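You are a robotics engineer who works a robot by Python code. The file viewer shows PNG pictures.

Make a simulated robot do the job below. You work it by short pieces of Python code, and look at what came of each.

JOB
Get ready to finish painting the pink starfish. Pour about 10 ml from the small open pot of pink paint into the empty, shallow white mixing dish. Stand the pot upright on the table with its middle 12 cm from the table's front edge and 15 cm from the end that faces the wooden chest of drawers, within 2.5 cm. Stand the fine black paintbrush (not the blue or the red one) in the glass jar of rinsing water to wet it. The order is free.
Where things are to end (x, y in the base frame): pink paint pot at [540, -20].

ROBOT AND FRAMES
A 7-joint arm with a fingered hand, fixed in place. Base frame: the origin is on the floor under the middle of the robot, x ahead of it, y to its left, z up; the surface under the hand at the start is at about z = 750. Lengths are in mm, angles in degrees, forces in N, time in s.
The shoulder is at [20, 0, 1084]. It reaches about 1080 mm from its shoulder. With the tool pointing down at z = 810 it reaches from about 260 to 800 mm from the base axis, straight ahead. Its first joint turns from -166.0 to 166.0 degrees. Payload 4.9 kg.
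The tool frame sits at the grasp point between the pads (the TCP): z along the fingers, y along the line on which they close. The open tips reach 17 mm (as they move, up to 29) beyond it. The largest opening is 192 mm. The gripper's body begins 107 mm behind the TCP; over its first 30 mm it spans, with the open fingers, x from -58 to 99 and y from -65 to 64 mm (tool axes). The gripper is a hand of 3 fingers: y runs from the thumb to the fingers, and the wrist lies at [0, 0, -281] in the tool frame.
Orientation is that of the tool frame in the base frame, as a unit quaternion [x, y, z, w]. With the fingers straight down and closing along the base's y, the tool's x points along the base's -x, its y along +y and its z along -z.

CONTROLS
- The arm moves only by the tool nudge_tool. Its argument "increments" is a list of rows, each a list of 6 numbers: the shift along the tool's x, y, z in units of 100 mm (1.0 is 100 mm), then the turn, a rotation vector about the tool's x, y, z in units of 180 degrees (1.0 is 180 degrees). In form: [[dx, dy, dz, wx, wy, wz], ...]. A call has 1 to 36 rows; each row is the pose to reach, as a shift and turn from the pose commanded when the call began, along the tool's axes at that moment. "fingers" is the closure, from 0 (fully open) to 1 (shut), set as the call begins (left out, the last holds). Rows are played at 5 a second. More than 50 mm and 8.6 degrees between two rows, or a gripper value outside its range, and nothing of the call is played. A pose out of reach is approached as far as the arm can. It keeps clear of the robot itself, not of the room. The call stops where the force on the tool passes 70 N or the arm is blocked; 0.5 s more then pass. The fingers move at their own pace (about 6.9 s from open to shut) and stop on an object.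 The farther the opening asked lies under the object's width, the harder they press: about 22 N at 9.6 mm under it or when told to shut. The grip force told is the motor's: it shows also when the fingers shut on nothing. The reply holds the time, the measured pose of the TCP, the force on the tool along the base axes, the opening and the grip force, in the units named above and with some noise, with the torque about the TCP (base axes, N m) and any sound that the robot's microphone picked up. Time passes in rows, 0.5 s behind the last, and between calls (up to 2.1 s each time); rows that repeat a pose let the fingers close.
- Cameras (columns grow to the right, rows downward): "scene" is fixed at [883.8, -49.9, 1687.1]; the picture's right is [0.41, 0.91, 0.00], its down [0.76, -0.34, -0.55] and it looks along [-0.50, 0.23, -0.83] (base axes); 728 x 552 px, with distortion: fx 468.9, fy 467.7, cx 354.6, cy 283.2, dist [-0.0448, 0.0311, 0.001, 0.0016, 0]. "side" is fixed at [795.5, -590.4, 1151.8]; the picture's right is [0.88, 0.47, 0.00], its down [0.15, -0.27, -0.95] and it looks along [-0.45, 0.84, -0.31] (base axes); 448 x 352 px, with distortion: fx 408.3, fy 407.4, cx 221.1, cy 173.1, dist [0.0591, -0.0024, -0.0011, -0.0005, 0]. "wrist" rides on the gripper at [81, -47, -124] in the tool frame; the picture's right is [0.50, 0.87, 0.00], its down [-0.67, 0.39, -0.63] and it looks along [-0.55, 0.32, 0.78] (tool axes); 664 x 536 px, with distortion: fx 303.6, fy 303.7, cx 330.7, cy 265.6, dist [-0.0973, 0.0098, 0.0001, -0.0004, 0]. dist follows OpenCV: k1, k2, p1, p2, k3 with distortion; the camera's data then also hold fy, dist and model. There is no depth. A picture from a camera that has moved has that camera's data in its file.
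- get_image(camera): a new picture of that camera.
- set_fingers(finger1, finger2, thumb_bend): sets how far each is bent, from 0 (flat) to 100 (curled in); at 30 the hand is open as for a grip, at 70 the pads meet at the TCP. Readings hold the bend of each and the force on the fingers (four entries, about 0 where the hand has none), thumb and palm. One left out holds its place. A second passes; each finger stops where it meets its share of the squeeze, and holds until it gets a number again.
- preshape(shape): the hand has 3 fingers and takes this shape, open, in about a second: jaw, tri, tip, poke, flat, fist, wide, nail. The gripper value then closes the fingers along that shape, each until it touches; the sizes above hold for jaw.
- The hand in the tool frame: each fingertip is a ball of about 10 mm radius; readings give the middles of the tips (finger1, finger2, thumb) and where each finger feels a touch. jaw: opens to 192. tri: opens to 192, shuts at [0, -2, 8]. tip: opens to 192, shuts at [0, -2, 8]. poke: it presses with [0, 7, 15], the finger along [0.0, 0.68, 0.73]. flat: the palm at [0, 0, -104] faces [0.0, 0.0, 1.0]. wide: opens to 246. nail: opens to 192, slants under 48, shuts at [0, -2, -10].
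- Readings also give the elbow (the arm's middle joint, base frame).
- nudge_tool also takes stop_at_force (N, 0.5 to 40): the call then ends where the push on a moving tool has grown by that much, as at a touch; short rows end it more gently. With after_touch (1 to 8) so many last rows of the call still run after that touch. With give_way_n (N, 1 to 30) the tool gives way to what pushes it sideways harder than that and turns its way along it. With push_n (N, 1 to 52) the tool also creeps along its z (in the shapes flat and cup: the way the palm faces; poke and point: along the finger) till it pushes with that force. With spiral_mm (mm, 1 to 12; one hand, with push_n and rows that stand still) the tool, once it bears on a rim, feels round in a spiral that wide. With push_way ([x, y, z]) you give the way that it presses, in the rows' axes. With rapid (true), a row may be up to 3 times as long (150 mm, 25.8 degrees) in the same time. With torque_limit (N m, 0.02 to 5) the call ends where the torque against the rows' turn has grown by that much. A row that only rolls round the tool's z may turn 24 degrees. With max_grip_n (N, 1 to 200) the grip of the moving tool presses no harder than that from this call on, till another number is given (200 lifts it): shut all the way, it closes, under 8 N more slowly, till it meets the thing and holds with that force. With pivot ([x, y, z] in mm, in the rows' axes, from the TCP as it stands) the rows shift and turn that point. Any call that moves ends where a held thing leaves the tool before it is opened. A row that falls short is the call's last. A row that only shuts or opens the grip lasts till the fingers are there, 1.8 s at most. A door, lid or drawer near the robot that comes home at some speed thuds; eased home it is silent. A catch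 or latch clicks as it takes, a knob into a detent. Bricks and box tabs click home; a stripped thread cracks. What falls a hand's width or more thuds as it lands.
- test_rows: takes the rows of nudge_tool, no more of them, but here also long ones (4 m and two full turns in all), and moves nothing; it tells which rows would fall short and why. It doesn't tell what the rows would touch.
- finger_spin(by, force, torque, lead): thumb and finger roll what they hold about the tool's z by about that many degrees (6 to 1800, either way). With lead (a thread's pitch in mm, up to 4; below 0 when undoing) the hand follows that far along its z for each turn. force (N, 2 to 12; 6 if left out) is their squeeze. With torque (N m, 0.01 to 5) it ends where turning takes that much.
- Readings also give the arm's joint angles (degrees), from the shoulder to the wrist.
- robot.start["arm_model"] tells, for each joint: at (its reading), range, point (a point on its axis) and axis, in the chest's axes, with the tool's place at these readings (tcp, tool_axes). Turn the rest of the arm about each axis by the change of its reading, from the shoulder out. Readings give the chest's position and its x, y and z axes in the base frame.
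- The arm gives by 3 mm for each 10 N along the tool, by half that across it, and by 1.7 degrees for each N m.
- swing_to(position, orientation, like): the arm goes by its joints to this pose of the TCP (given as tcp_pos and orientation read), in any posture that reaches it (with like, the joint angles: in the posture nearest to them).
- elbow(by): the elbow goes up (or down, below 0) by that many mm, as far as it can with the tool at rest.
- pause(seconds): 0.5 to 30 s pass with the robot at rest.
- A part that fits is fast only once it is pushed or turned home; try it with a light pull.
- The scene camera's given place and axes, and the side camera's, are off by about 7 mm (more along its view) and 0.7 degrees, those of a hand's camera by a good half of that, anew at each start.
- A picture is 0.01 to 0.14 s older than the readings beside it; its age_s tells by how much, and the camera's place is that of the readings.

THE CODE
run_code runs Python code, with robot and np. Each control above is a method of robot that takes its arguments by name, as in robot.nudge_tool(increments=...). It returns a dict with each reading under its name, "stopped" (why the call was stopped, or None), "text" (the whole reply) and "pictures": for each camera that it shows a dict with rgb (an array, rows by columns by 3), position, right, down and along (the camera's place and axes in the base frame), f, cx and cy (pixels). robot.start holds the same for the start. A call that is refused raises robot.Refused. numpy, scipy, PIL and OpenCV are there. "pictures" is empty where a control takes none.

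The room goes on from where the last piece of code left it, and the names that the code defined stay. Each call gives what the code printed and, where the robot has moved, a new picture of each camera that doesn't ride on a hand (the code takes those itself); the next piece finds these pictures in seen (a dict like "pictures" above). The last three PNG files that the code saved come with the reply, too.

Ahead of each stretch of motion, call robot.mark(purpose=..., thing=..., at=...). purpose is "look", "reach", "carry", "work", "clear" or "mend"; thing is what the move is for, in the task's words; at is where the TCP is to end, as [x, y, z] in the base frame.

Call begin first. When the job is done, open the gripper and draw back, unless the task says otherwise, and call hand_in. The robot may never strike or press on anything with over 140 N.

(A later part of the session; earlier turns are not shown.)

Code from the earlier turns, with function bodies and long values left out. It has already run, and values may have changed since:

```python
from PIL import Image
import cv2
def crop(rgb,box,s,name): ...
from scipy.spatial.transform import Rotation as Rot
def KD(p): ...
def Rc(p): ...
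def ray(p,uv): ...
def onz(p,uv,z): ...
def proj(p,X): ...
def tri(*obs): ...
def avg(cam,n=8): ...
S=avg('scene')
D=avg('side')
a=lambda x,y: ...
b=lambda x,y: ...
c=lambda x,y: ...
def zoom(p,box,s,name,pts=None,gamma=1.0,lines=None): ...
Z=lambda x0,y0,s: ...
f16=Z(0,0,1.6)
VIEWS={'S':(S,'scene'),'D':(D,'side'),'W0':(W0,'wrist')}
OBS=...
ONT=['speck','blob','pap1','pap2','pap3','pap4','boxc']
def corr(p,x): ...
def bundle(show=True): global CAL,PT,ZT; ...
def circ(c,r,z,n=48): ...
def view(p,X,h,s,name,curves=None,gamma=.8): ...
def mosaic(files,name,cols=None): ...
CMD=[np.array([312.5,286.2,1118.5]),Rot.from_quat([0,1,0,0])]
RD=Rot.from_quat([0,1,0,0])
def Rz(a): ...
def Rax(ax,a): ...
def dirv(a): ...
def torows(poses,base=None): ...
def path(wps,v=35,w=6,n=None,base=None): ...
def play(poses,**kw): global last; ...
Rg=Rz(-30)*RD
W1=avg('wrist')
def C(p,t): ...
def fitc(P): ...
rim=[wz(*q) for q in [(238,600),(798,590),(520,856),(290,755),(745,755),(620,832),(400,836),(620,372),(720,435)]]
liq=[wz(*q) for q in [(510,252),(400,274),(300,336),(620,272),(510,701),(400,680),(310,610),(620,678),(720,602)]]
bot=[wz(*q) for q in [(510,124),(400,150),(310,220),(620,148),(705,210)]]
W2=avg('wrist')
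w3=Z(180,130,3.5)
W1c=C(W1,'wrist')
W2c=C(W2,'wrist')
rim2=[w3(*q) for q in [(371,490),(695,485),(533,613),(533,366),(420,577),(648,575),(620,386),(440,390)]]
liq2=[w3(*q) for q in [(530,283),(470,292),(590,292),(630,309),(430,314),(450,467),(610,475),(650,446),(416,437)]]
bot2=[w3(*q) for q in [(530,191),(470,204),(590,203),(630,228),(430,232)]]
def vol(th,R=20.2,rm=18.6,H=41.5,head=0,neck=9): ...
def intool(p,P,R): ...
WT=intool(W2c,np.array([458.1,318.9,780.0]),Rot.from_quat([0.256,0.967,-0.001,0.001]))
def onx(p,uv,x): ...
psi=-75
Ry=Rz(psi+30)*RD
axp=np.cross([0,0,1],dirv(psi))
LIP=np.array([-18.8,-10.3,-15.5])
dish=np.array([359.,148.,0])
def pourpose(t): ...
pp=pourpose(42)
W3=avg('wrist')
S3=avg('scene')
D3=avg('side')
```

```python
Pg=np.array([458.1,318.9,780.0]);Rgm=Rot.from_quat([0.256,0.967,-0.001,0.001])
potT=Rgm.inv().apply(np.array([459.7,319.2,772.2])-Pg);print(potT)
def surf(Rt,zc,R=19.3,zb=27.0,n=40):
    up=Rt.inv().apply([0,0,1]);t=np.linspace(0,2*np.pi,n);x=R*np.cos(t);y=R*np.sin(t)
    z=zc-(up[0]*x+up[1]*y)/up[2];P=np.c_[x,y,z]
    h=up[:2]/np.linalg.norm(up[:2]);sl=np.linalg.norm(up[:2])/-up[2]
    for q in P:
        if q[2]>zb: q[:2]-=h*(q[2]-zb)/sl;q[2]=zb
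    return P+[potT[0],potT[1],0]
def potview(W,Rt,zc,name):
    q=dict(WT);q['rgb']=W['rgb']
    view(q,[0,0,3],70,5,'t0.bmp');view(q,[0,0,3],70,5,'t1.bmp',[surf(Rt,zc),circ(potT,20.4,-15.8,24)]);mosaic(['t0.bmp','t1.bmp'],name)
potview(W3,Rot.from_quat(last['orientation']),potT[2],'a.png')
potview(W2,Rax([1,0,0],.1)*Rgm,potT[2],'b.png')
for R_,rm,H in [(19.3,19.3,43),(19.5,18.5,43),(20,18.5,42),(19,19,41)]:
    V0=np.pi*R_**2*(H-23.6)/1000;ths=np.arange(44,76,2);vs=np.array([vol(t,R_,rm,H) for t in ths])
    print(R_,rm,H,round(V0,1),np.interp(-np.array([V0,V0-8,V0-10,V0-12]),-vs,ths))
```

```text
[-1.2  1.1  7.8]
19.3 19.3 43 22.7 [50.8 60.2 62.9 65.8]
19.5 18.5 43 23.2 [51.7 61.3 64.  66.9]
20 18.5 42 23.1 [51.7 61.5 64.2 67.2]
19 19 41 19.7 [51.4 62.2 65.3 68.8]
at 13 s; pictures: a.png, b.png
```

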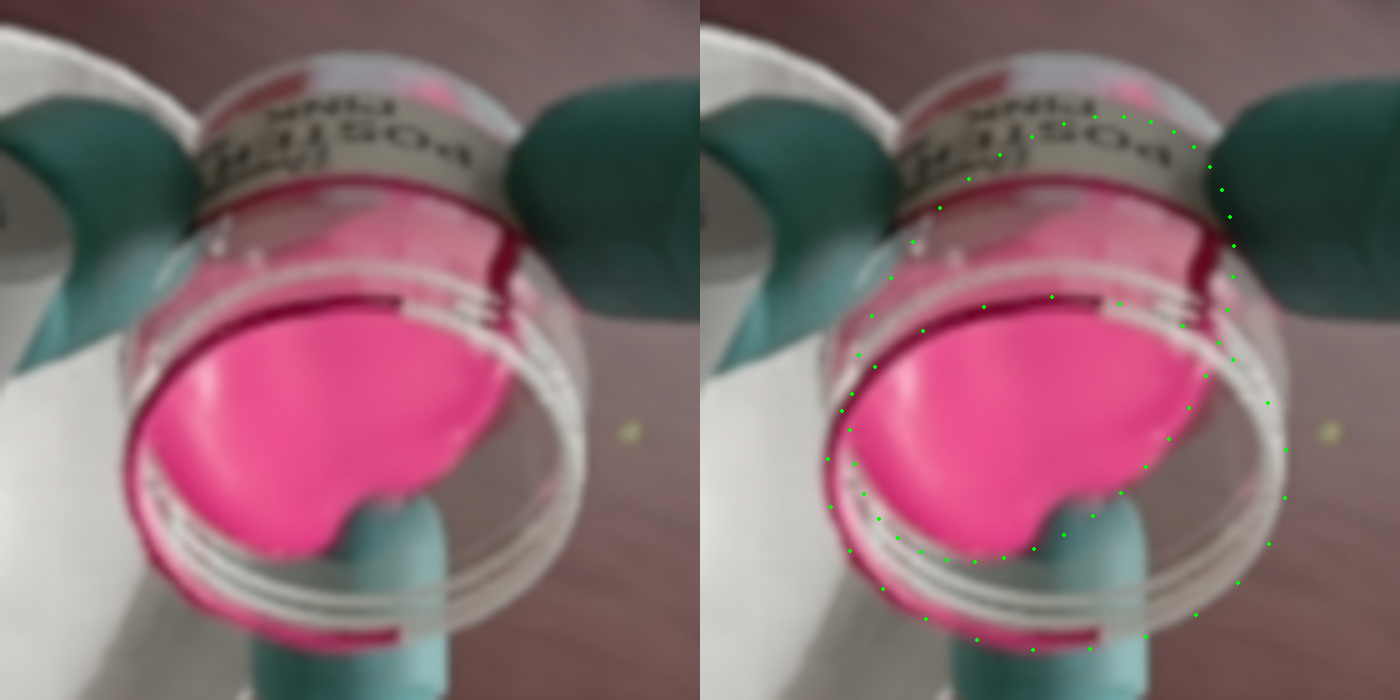

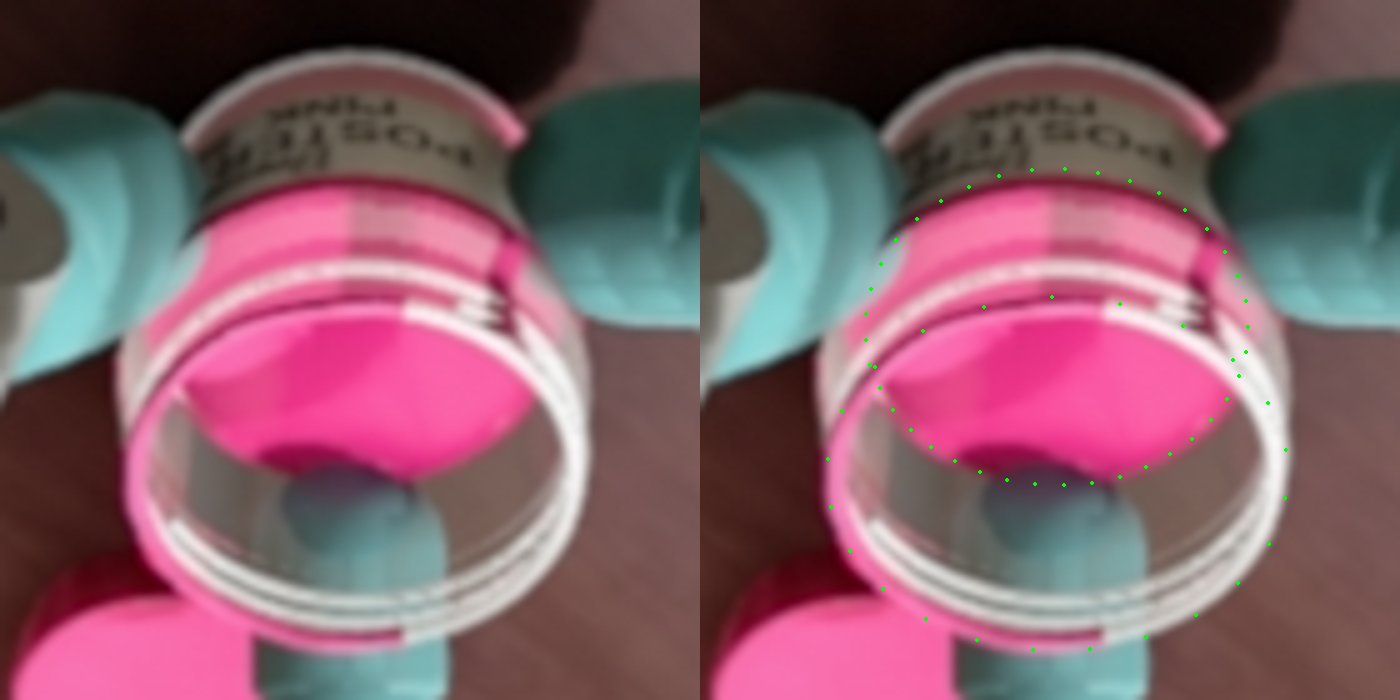

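```python
robot.mark(purpose='work',thing='pour about 10 ml of pink paint into the white mixing dish',at=pourpose(64)[0].tolist())
ts=[44,47,49.5,51.5,53,54.5,56,57.3,58.5,59.6,60.6,61.5,62.2,62.7,63]
r=play([pourpose(t) for t in ts])
W4=avg('wrist',4);S4=avg('scene',4);D4=avg('side',4)
zoom(W4,(130,130,450,400),3.5,'a.png')
view(C(S4,'scene'),[359,148,790],60,6,'t0.bmp');view(C(D4,'side'),[359,148,790],60,6,'t1.bmp');mosaic(['t0.bmp','t1.bmp'],'b.png')
potview(W4,Rot.from_quat(last['orientation']),-15.8+18.6*np.tan(np.radians(63)),'c.png')
```

```text
time: 16.3
tcp_pos: [351.2, 175.2, 808.2]
orientation: [0.325, 0.788, 0.414, -0.318]
force: [0.1, -0.3, -0.7]
wrist_torque: [0.0, 0.0, -0.01]
finger_gap: 37.9
finger_force: 12.4
shape: jaw
bend: [63.0, 62.0, 62.0]
finger forces: [10.2, 11.4, 0.1, 0.1, 10.6, 0.1]
fingertips: [[25.2, 12.7, 6.8], [-24.8, 13.4, 7.8], [0.3, -26.0, 6.3]]
touch: [[16.7, 12.2, 6.8], [-17.8, 10.7, 6.6], [0.7, -19.0, 6.3]]
joint angles: [4.9, 17.0, 40.5, 95.4, 60.4, 74.5, -93.8]
elbow: [249.0, -19.3, 1320.6]
joints allow a turn about the tool's z of: [270.0, -80.0]
chest position: [-0.0, 0.1, 1083.6]
chest axes: [[1.0, 0.0, -0.0001], [0.0, 1.0, 0.0], [0.0001, 0.0, 1.0]]
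rows 15 err [-0.2  0.7 -0.3] 0.15
at 17 s; pictures: scene, side, a.png, b.png, c.png
```

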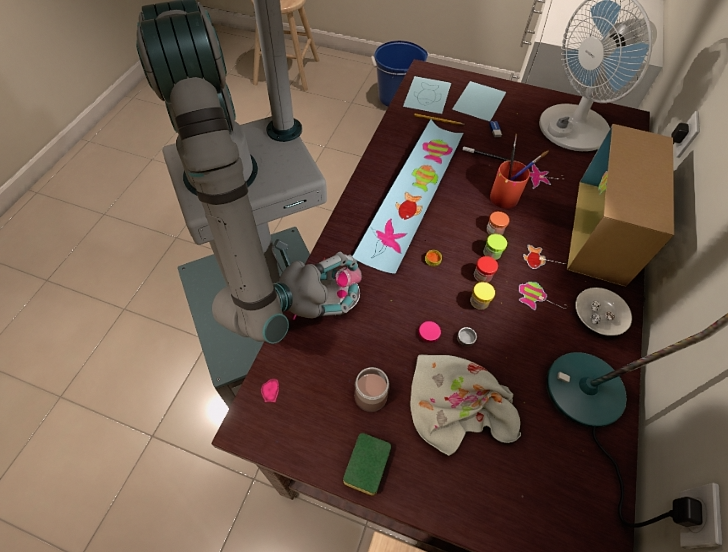

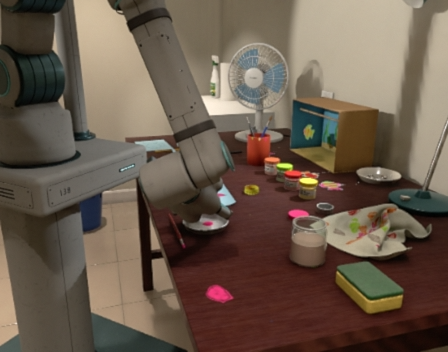

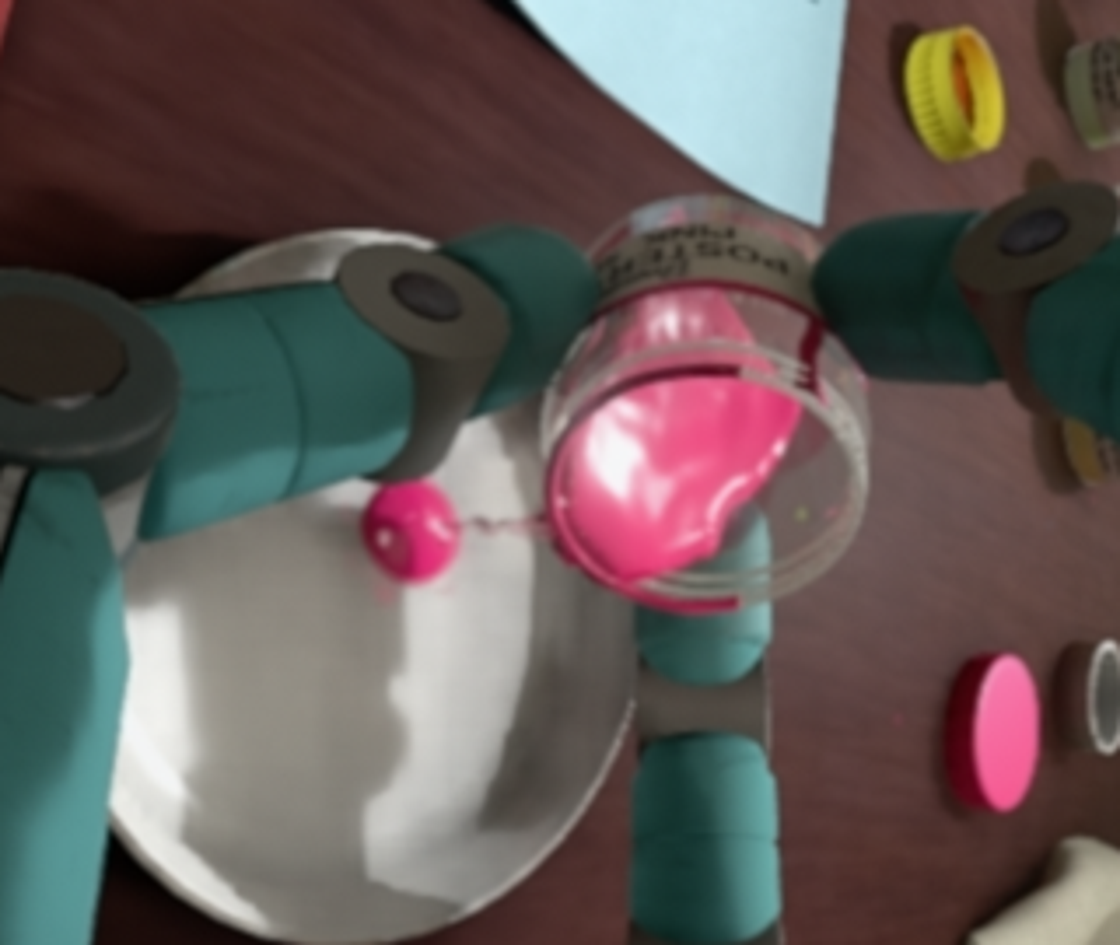

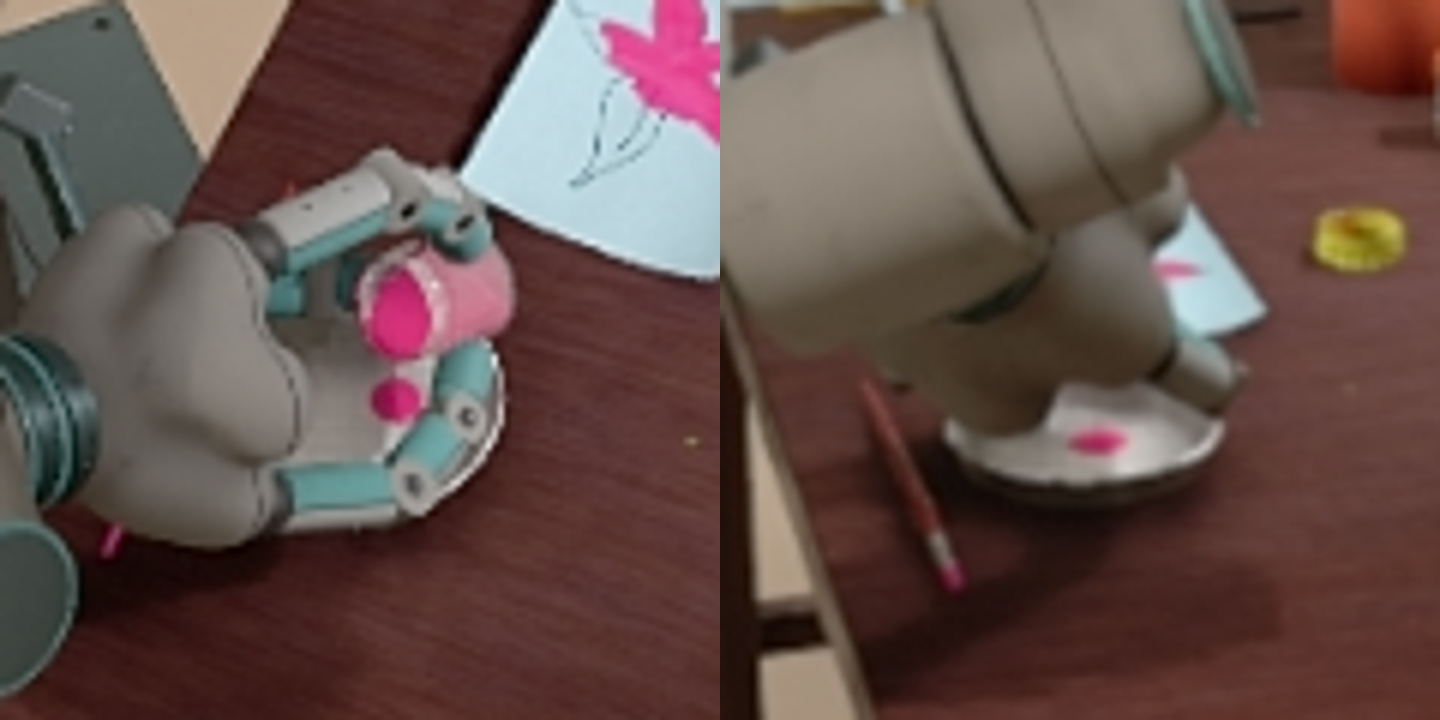

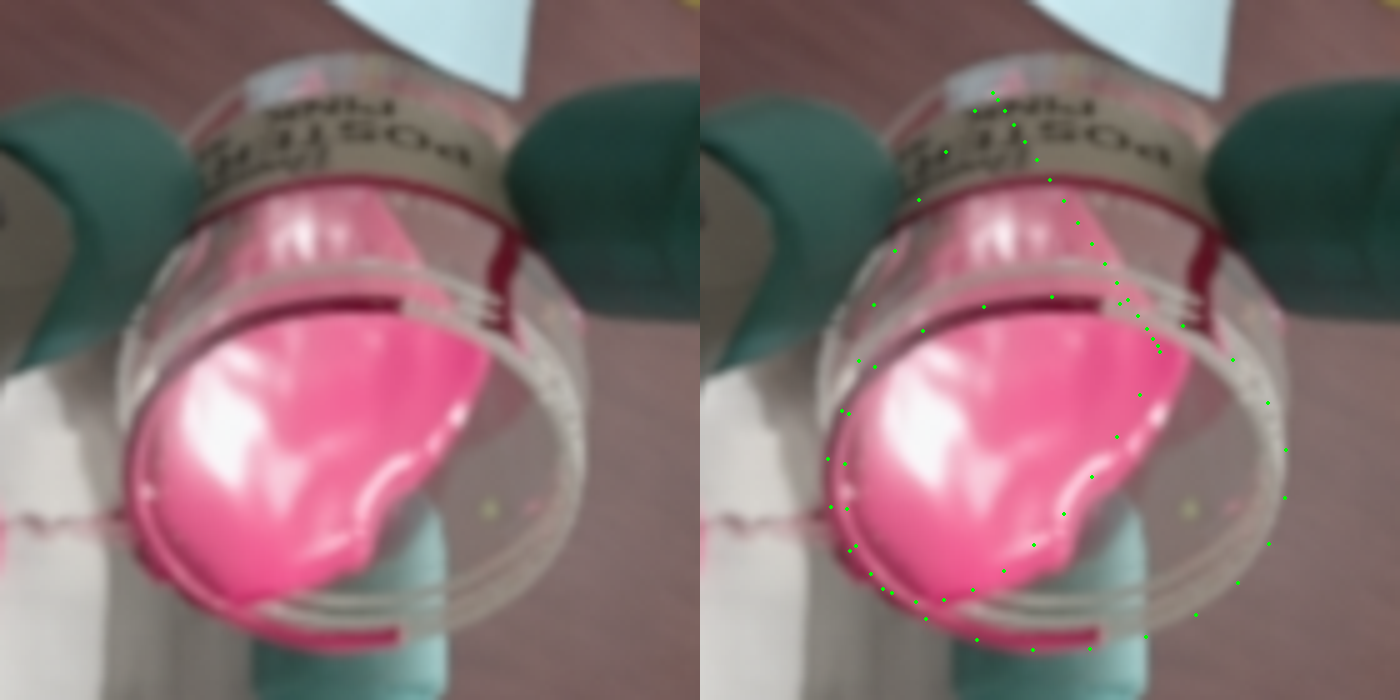

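```python
def pinkmask(rgb):
    r=np.asarray(rgb,float);return np.clip(((r[...,0]-r[...,1])/(r[...,0]+8)-.2)/.3,0,1)
def rect(p,c,h,z,res=.25):
    g=np.arange(-h,h,res);X,Y=np.meshgrid(g+c[0],c[1]-g);uv=proj(p,np.c_[X.ravel(),Y.ravel(),np.full(X.size,z)]).astype(np.float32)
    return cv2.remap(np.asarray(p['rgb'],np.float32),uv[:,0].reshape(X.shape),uv[:,1].reshape(X.shape),cv2.INTER_CUBIC)
def snap(t,head=0):
    global Wn,Sn,Dn
    q=robot.get_image(camera='wrist');print(q['text'],q['taken']);Wn=q['pictures']['wrist'];Sn=avg('scene',1);Dn=avg('side',1)
    zoom(Wn,(130,130,450,400),3.5,'a.png')
    view(C(Sn,'scene'),[359,148,770],36,10,'t0.bmp');view(C(Dn,'side'),[359,148,770],36,10,'t1.bmp');mosaic(['t0.bmp','t1.bmp'],'b.png')
    potview(Wn,Rot.from_quat(last['orientation']),-15.8+18.6*np.tan(np.radians(t))-head/np.cos(np.radians(t)),'c.png')
    SN.append((Wn,Sn,Dn,t))
SN=[]
snap(63,3)
```

```text
taken
at 19 s; pictures: a.png, b.png, c.png
```

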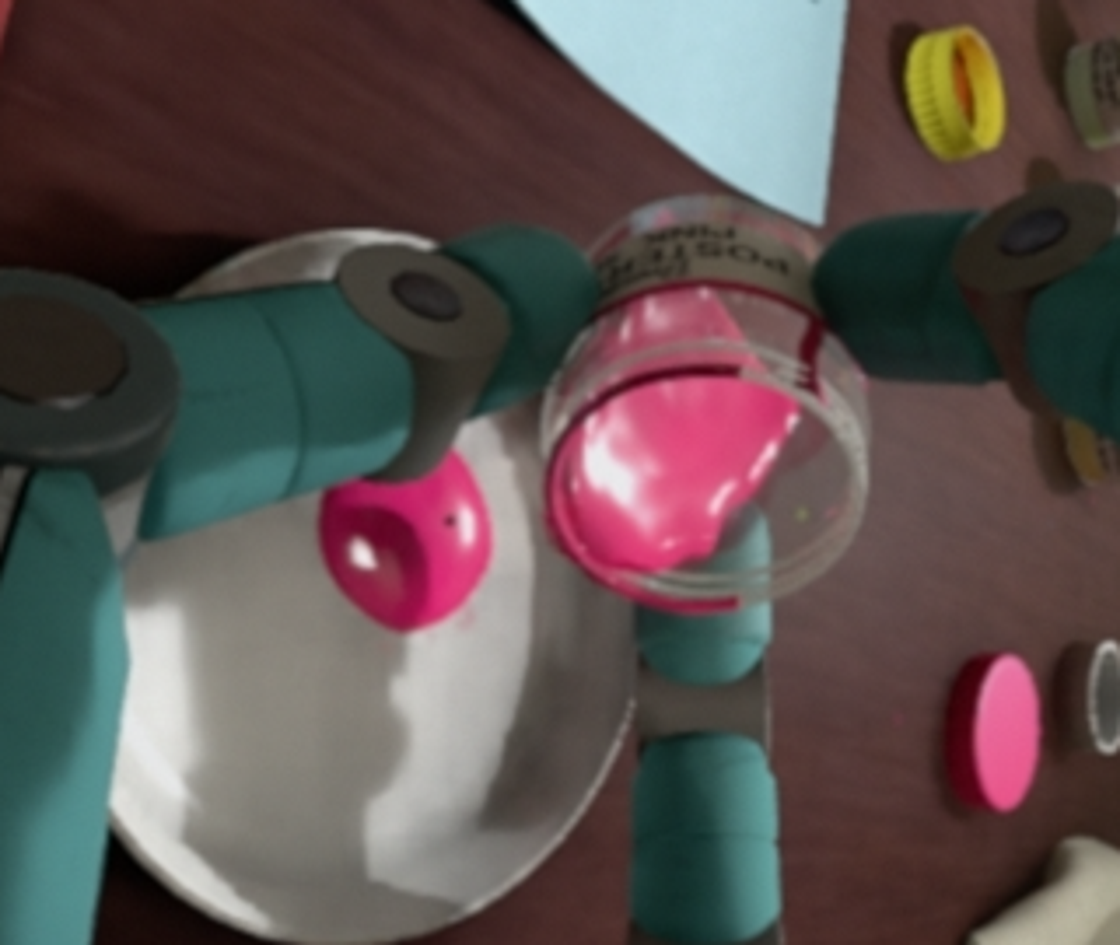

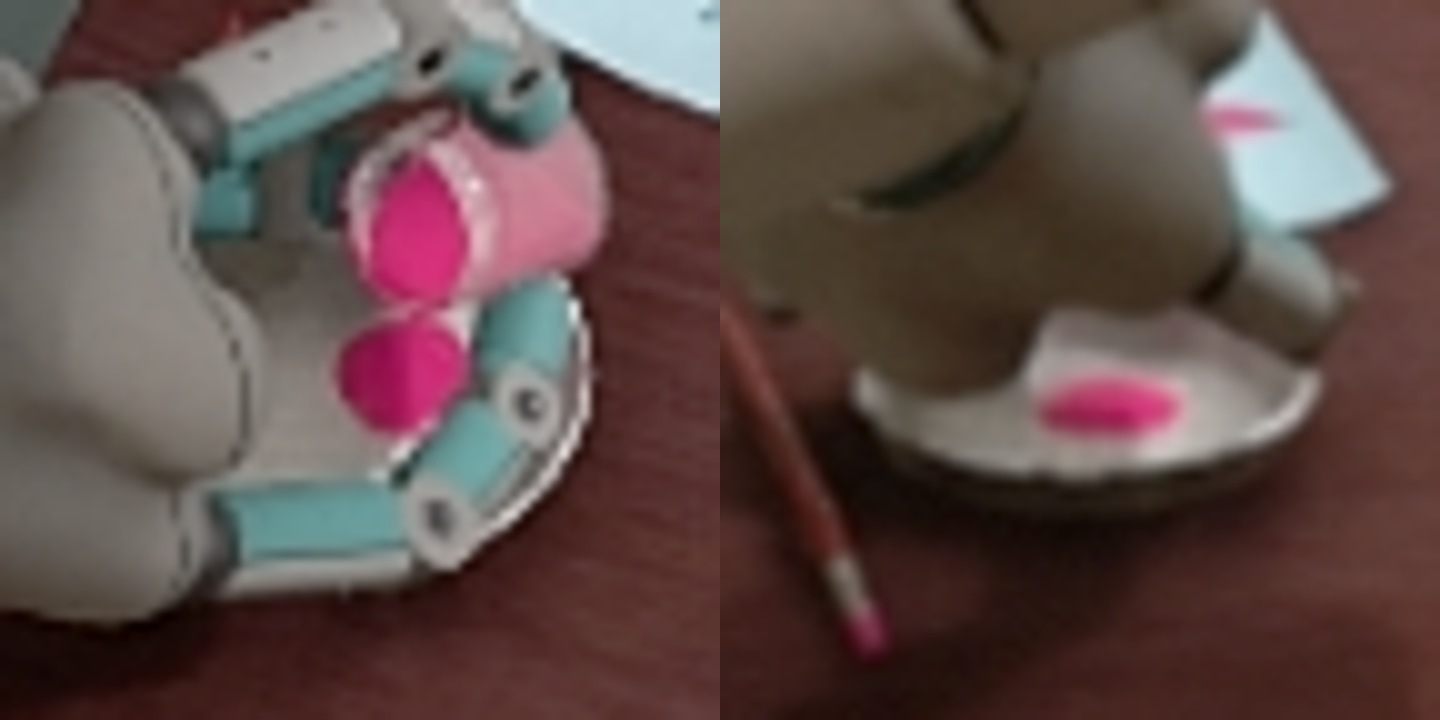

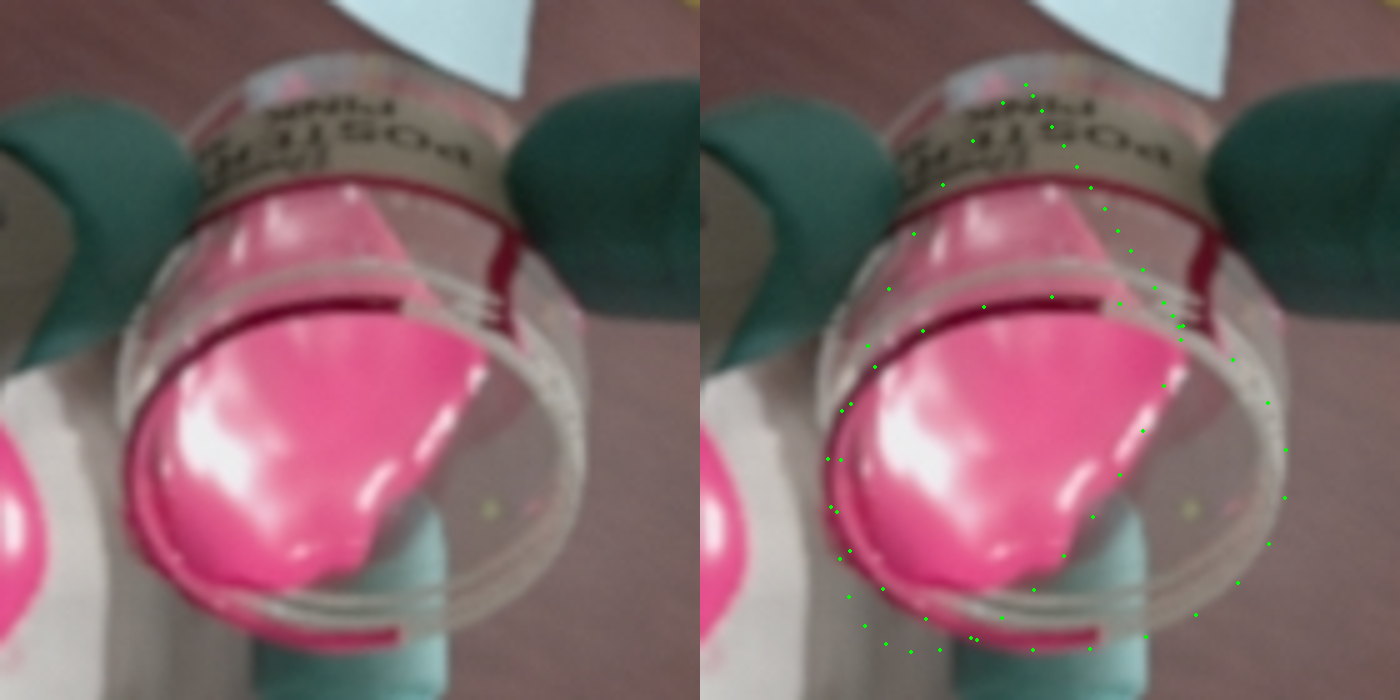

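```python
u0,v0=np.round(proj(WT,[0,0,3])[0]).astype(int);pz=Z(u0-70,v0-70,5)
def oncyl(uv,R):
    o,v=ray(WT,uv);o2=o[:2]-potT[:2];A=v[:2]@v[:2];B=2*o2@v[:2];Cc=o2@o2-R*R
    return o+v*(-B+np.sqrt(B*B-4*A*Cc))/2/A
def level(wall,floor,Rt,R):
    up=Rt.inv().apply([0,0,1]);c0=np.r_[potT[:2],-15.8]
    hs=np.array([(oncyl(pz(*q),R)-c0)@up for q in wall]);h=np.median(hs);zb=[]
    for q in floor:
        o,v=ray(WT,pz(*q));zb.append((o+v*((h-(o-c0)@up)/(v@up)))[2])
    return hs,h,np.array(zb),np.degrees(np.arccos(-up[2]))
def volh(th,h,R,zb): return vol(th,R,R,zb+15.8,head=h+R*np.sin(np.radians(th)))
R63=Rot.from_quat([0.325,0.788,0.414,-0.318]);R42=Rot.from_quat([0.356,0.864,0.281,-0.217])
for R_ in (18,19,20):
    a0=level([(200,420),(245,460),(440,468),(490,440),(530,398)],[],Rgm,R_)
    a1=level([(510,390),(478,435),(440,473),(300,557),(230,541)],[],R42,R_)
    a2=level([(487,372),(463,422),(428,473),(365,560),(300,587)],[(365,195),(405,255)],R63,R_)
    zb=a2[2].mean()
    print(R_,a0,a1,a2,sep='\n');print('V',[round(volh(q[3],q[1],R_,zb),1) for q in (a0,a1,a2)])
snap(63,3)
im=rect(C(Wn,'wrist'),[359,148],55,756);Image.fromarray(np.clip(im,0,255).astype(np.uint8)).save('t0.bmp')
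im=rect(C(Sn,'scene'),[359,148],55,756);Image.fromarray(np.clip(im,0,255).astype(np.uint8)).save('t1.bmp')
im=rect(C(Dn,'side'),[359,148],55,756);Image.fromarray(np.clip(im,0,255).astype(np.uint8)).save('t2.bmp')
mosaic(['t0.bmp','t1.bmp','t2.bmp'],'b.png')
```

```text
18
(array([-20.7, -21. , -22.2, -21.6, -19.6]), np.float64(-21.03906707283457), array([], dtype=float64), np.float64(0.16200620990459905))
(array([-12.5, -14.6, -16.1, -16.3, -17.2]), np.float64(-16.081160115236372), array([], dtype=float64), np.float64(41.60683682205122))
(array([ -8.6,  -9.8, -11.4, -12. , -14.4]), np.float64(-11.39964323578651), array([20.2, 20.3]), np.float64(62.96961095605208))
V [np.float64(15.2), np.float64(14.8), np.float64(13.9)]
19
(array([-22.8, -22.5, -23.5, -23.2, -22.4]), np.float64(-22.759900575816374), array([], dtype=float64), np.float64(0.16200620990459905))
(array([-14.5, -16.1, -17.4, -17.5, -18.7]), np.float64(-17.36698154652802), array([], dtype=float64), np.float64(41.60683682205122))
(array([ -9.9, -10.9, -12.4, -13. , -15.4]), np.float64(-12.389733322100177), array([21.6, 21.7]), np.float64(62.96961095605208))
V [np.float64(16.6), np.float64(16.2), np.float64(15.4)]
20
(array([-24.7, -23.9, -24.8, -24.8, -24.8]), np.float64(-24.757275875781204), array([], dtype=float64), np.float64(0.16200620990459905))
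(array([-16.4, -17.6, -18.6, -18.7, -20.2]), np.float64(-18.640603924013977), array([], dtype=float64), np.float64(41.60683682205122))
(array([-11.2, -12. , -13.4, -13.9, -16.4]), np.float64(-13.373251702784403), array([23. , 23.1]), np.float64(62.96961095605208))
V [np.float64(17.6), np.float64(17.6), np.float64(16.9)]
taken
at 21 s; pictures: a.png, c.png, b.png
```

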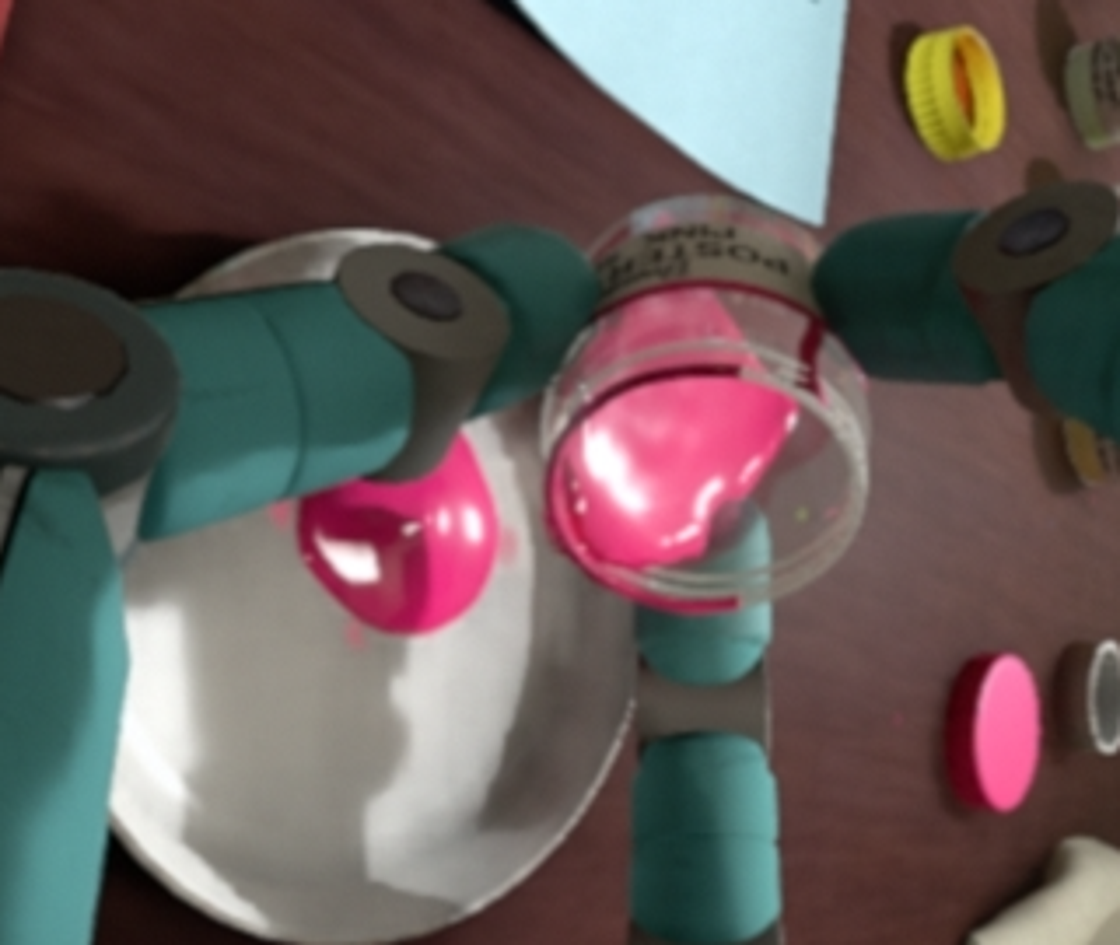

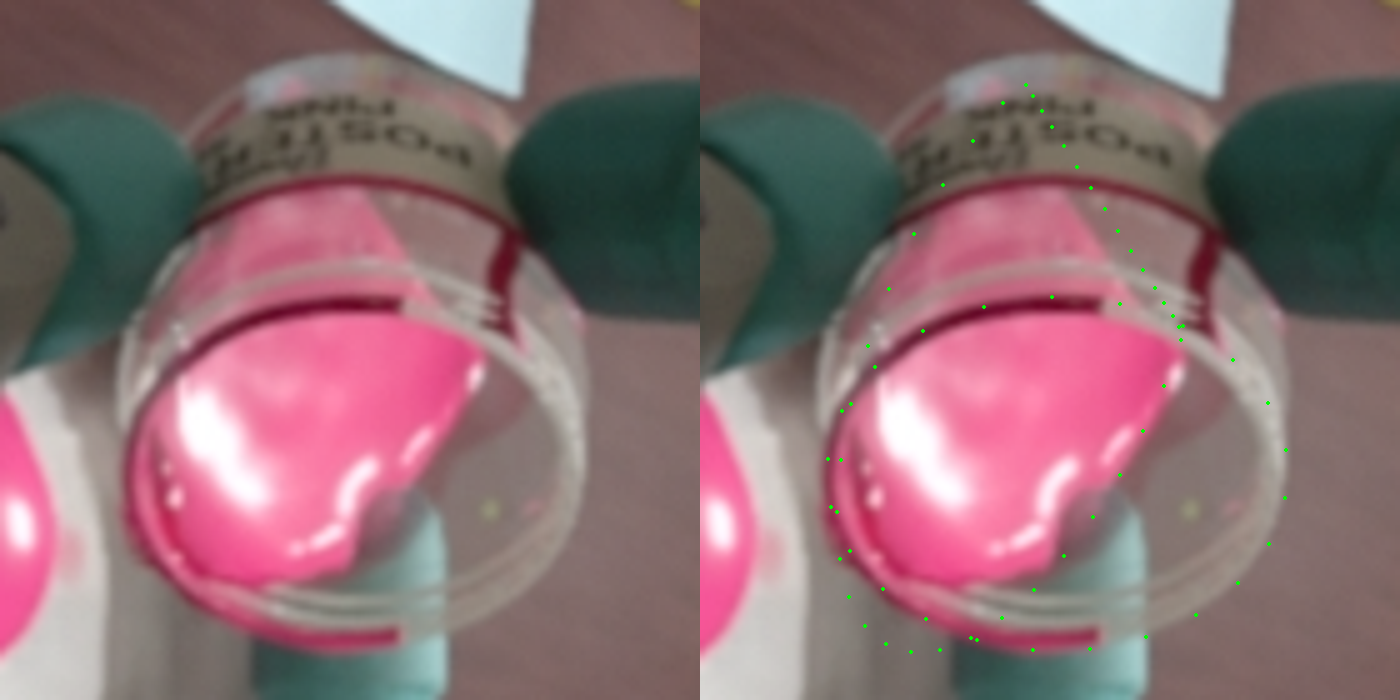

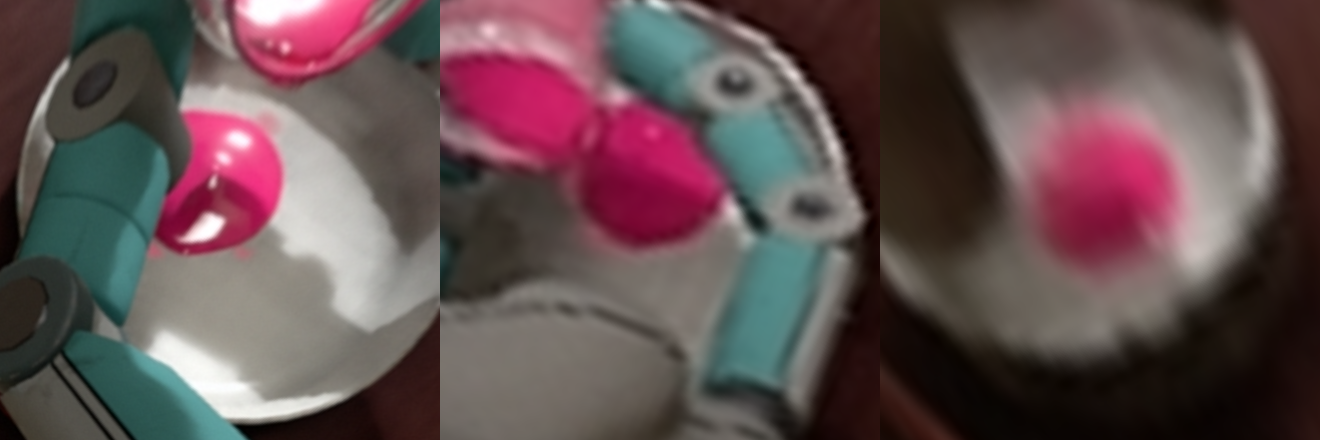

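```python
def pourpose(t):
    R=Rax(axp,t)*Ry;L=dish-4*dirv(psi)+[0,0,776+45*np.cos(np.radians(min(t,63)))]
    return (L-R.apply(LIP),R)
def rects(name,z=756):
    for i,(p,t) in enumerate([(Wn,'wrist'),(Sn,'scene'),(Dn,'side')]):
        Image.fromarray(np.clip(rect(C(p,t),[359,148],55,z),0,255).astype(np.uint8)).save(f't{i}.bmp')
    mosaic(['t0.bmp','t1.bmp','t2.bmp'],name)
r=play([pourpose(t) for t in (63.6,64.7,66,67.3,68.6,69.8,70.9,71.6,72)])
r=robot.pause(seconds=2);print(r['text'])
snap(72,3);rects('b.png')
```

```text
time: 25.5
tcp_pos: [352.2, 172.0, 811.4]
orientation: [0.31, 0.749, 0.465, -0.356]
force: [-0.4, -0.1, 0.7]
wrist_torque: [0.07, 0.01, 0.01]
finger_gap: 37.9
finger_force: 12.1
shape: jaw
bend: [63.0, 62.0, 62.0]
finger forces: [10.4, 11.6, 0.0, 0.0, 10.7, 0.0]
fingertips: [[25.2, 12.7, 6.8], [-24.8, 13.4, 7.8], [0.3, -26.0, 6.3]]
touch: [[17.1, 12.5, 6.9], [-18.8, 11.8, 7.2], [1.2, -19.4, 7.2]]
joint angles: [7.6, 23.4, 41.4, 90.6, 62.2, 82.3, -97.2]
elbow: [269.5, -35.6, 1289.9]
joints allow a turn about the tool's z of: [270.0, -80.0]
chest position: [-0.0, 0.1, 1083.6]
chest axes: [[1.0, 0.0, -0.0001], [0.0, 1.0, 0.0], [0.0001, 0.0, 1.0]]
rows 9 err [ 0.2 -0.4 -0.6] 0.32
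time: 27.6
tcp_pos: [352.0, 172.1, 811.5]
orientation: [0.31, 0.749, 0.465, -0.356]
force: [-0.1, 0.2, -0.1]
mean force: [-0.03, 0.12, -0.36]
wrist_torque: [0.02, 0.0, 0.0]
finger_gap: 37.9
finger_force: 12.4
shape: jaw
bend: [63.0, 62.0, 62.0]
finger forces: [10.5, 11.6, 0.1, 0.1, 10.7, 0.0]
fingertips: [[25.2, 12.7, 6.8], [-24.8, 13.4, 7.8], [0.3, -26.0, 6.3]]
touch: [[16.7, 12.5, 6.1], [-17.0, 11.1, 7.2], [0.6, -18.8, 8.0]]
joint angles: [7.6, 23.3, 41.4, 90.6, 62.2, 82.3, -97.2]
elbow: [269.5, -35.6, 1289.9]
chest position: [-0.0, 0.1, 1083.6]
chest axes: [[1.0, 0.0, -0.0001], [0.0, 1.0, 0.0], [0.0001, 0.0, 1.0]]
taken
at 28 s; pictures: scene, side, a.png, c.png, b.png
```

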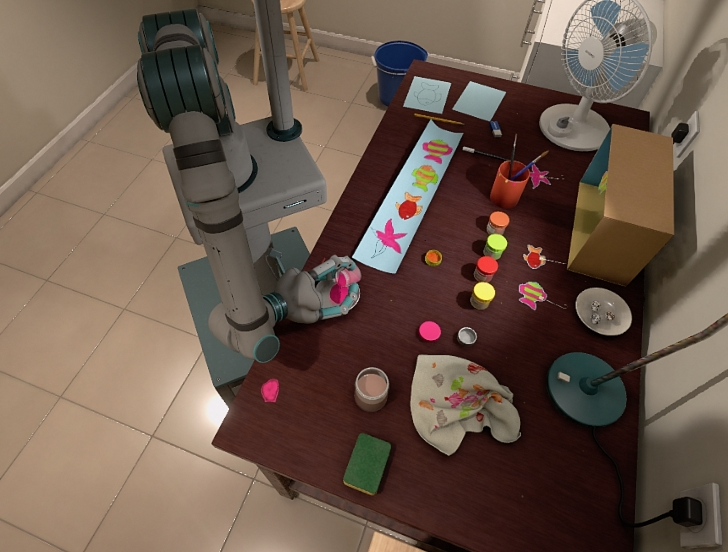

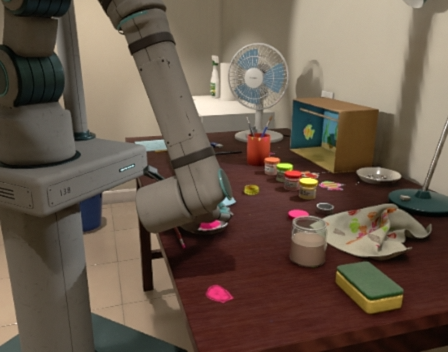

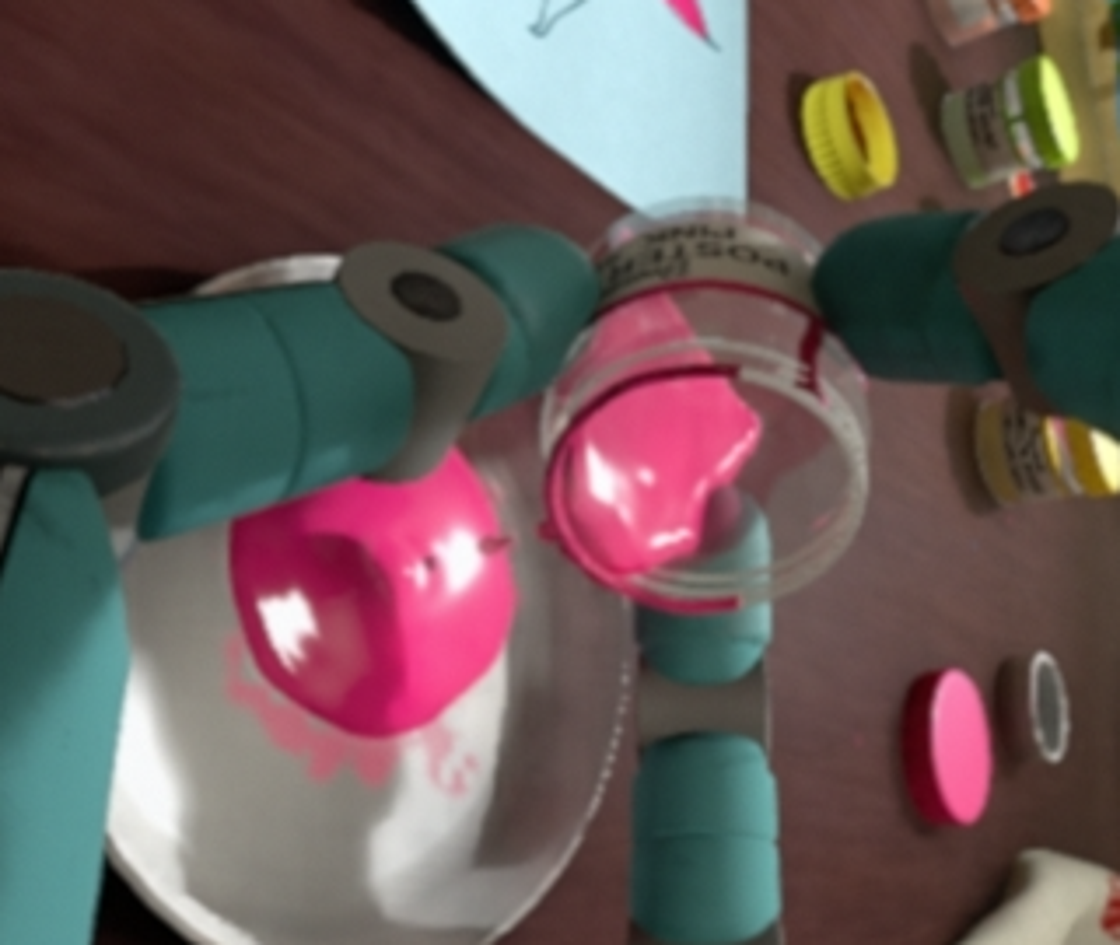

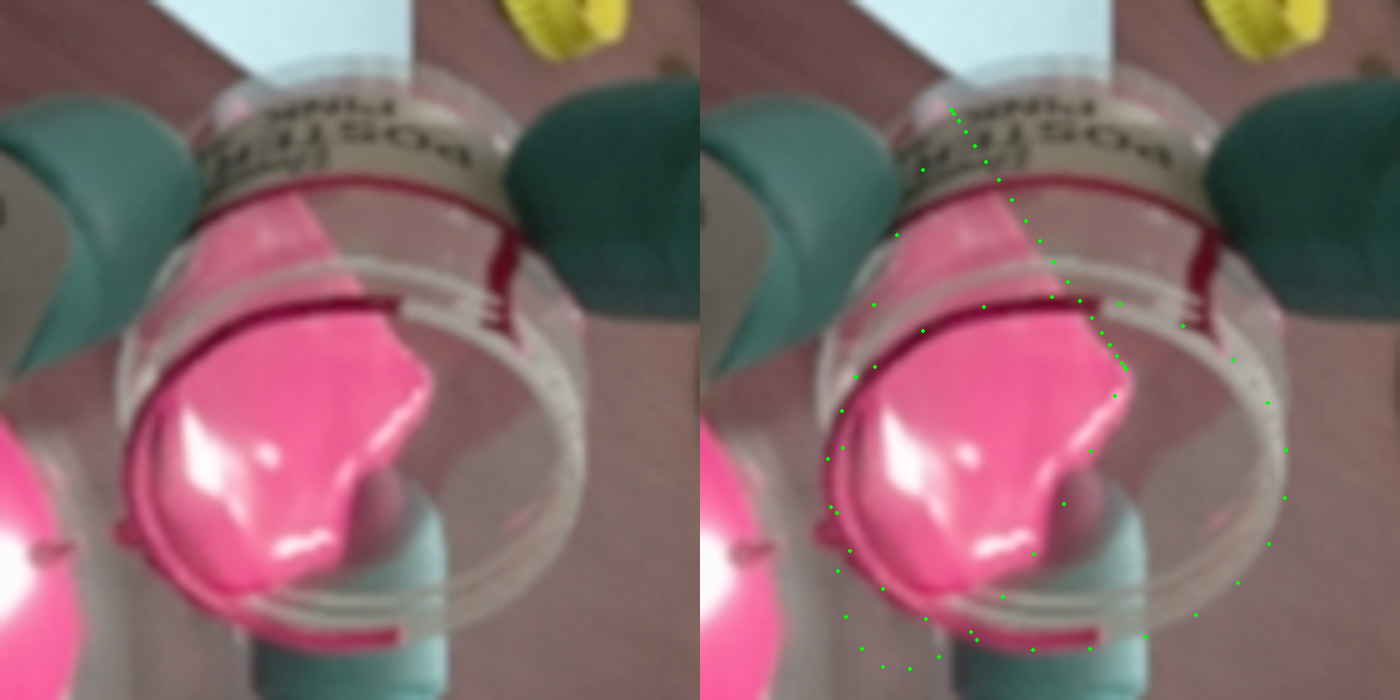

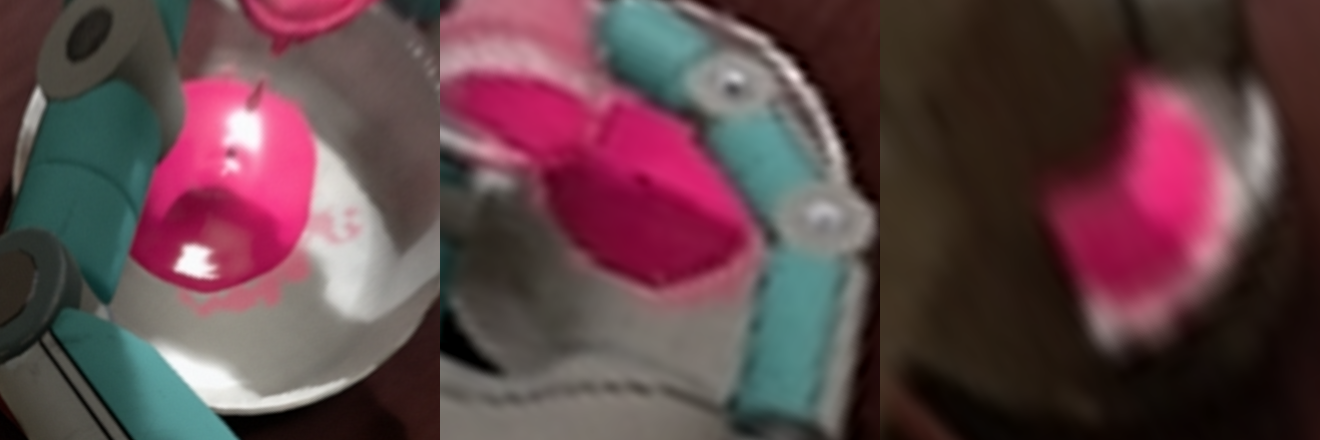

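```python
Wpre=avg('wrist',1)
ts=[70.5,67,62,56,49,42,35,28,21,14,8,3.5,1,0]
r=play([pourpose(t) for t in ts])
```

```text
time: 33.0
tcp_pos: [352.9, 173.3, 805.2]
orientation: [0.382, 0.924, 0.0, 0.001]
force: [-0.2, -0.3, -0.3]
wrist_torque: [0.04, 0.02, -0.01]
finger_gap: 37.9
finger_force: 11.6
shape: jaw
bend: [63.0, 62.0, 62.0]
finger forces: [10.3, 11.5, 0.0, 0.1, 10.5, 0.0]
fingertips: [[25.2, 12.7, 6.8], [-24.8, 13.4, 7.8], [0.3, -26.0, 6.3]]
touch: [[17.9, 12.0, 6.9], [-18.6, 10.4, 7.2], [1.3, -19.3, 7.5]]
joint angles: [-38.0, -4.2, 28.9, 121.0, -0.2, 34.3, -6.9]
elbow: [97.2, 60.4, 1413.7]
joints allow a turn about the tool's z of: [180.0, -160.0]
chest position: [-0.1, 0.2, 1083.6]
chest axes: [[1.0, 0.0, 0.0], [0.0, 1.0, -0.0001], [0.0, 0.0001, 1.0]]
rows 14 err [ 0.9  0.9 -0.3] 0.14
at 33 s; pictures: scene, side
```

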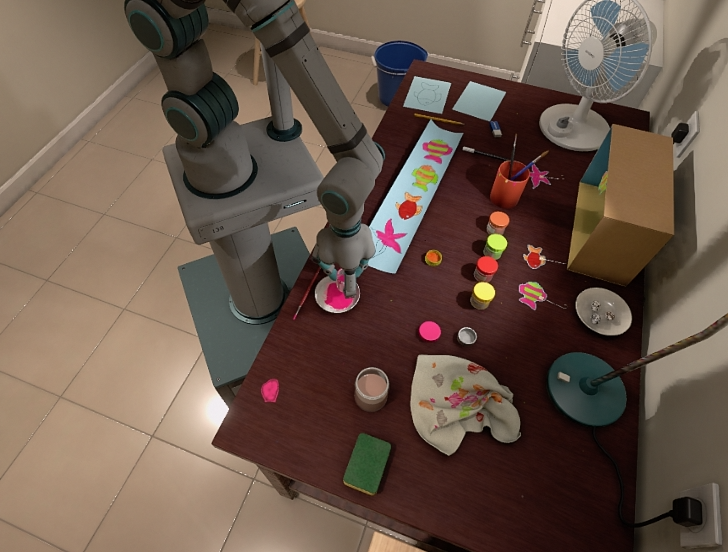

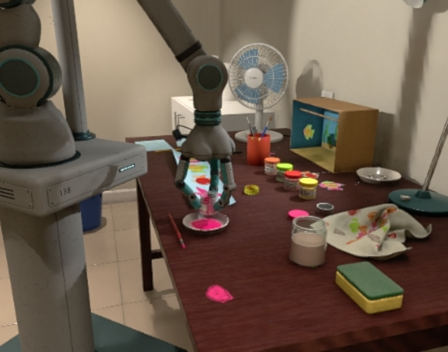

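```python
W5=avg('wrist',6);Wn=W5;Sn=avg('scene',4);Dn=avg('side',4)
q=dict(WT);q['rgb']=W5['rgb']
view(q,[0,0,3],70,5,'t0.bmp');view(q,[0,0,3],70,5,'t1.bmp',[circ(potT,20,9.0,40),circ(potT,20,17,80),circ(potT,20.4,-15.8,24)]);mosaic(['t0.bmp','t1.bmp'],'a.png')
zoom(W5,(130,0,530,350),3,'b.png');rects('c.png')
```

```text
at 35 s; pictures: a.png, b.png, c.png
```

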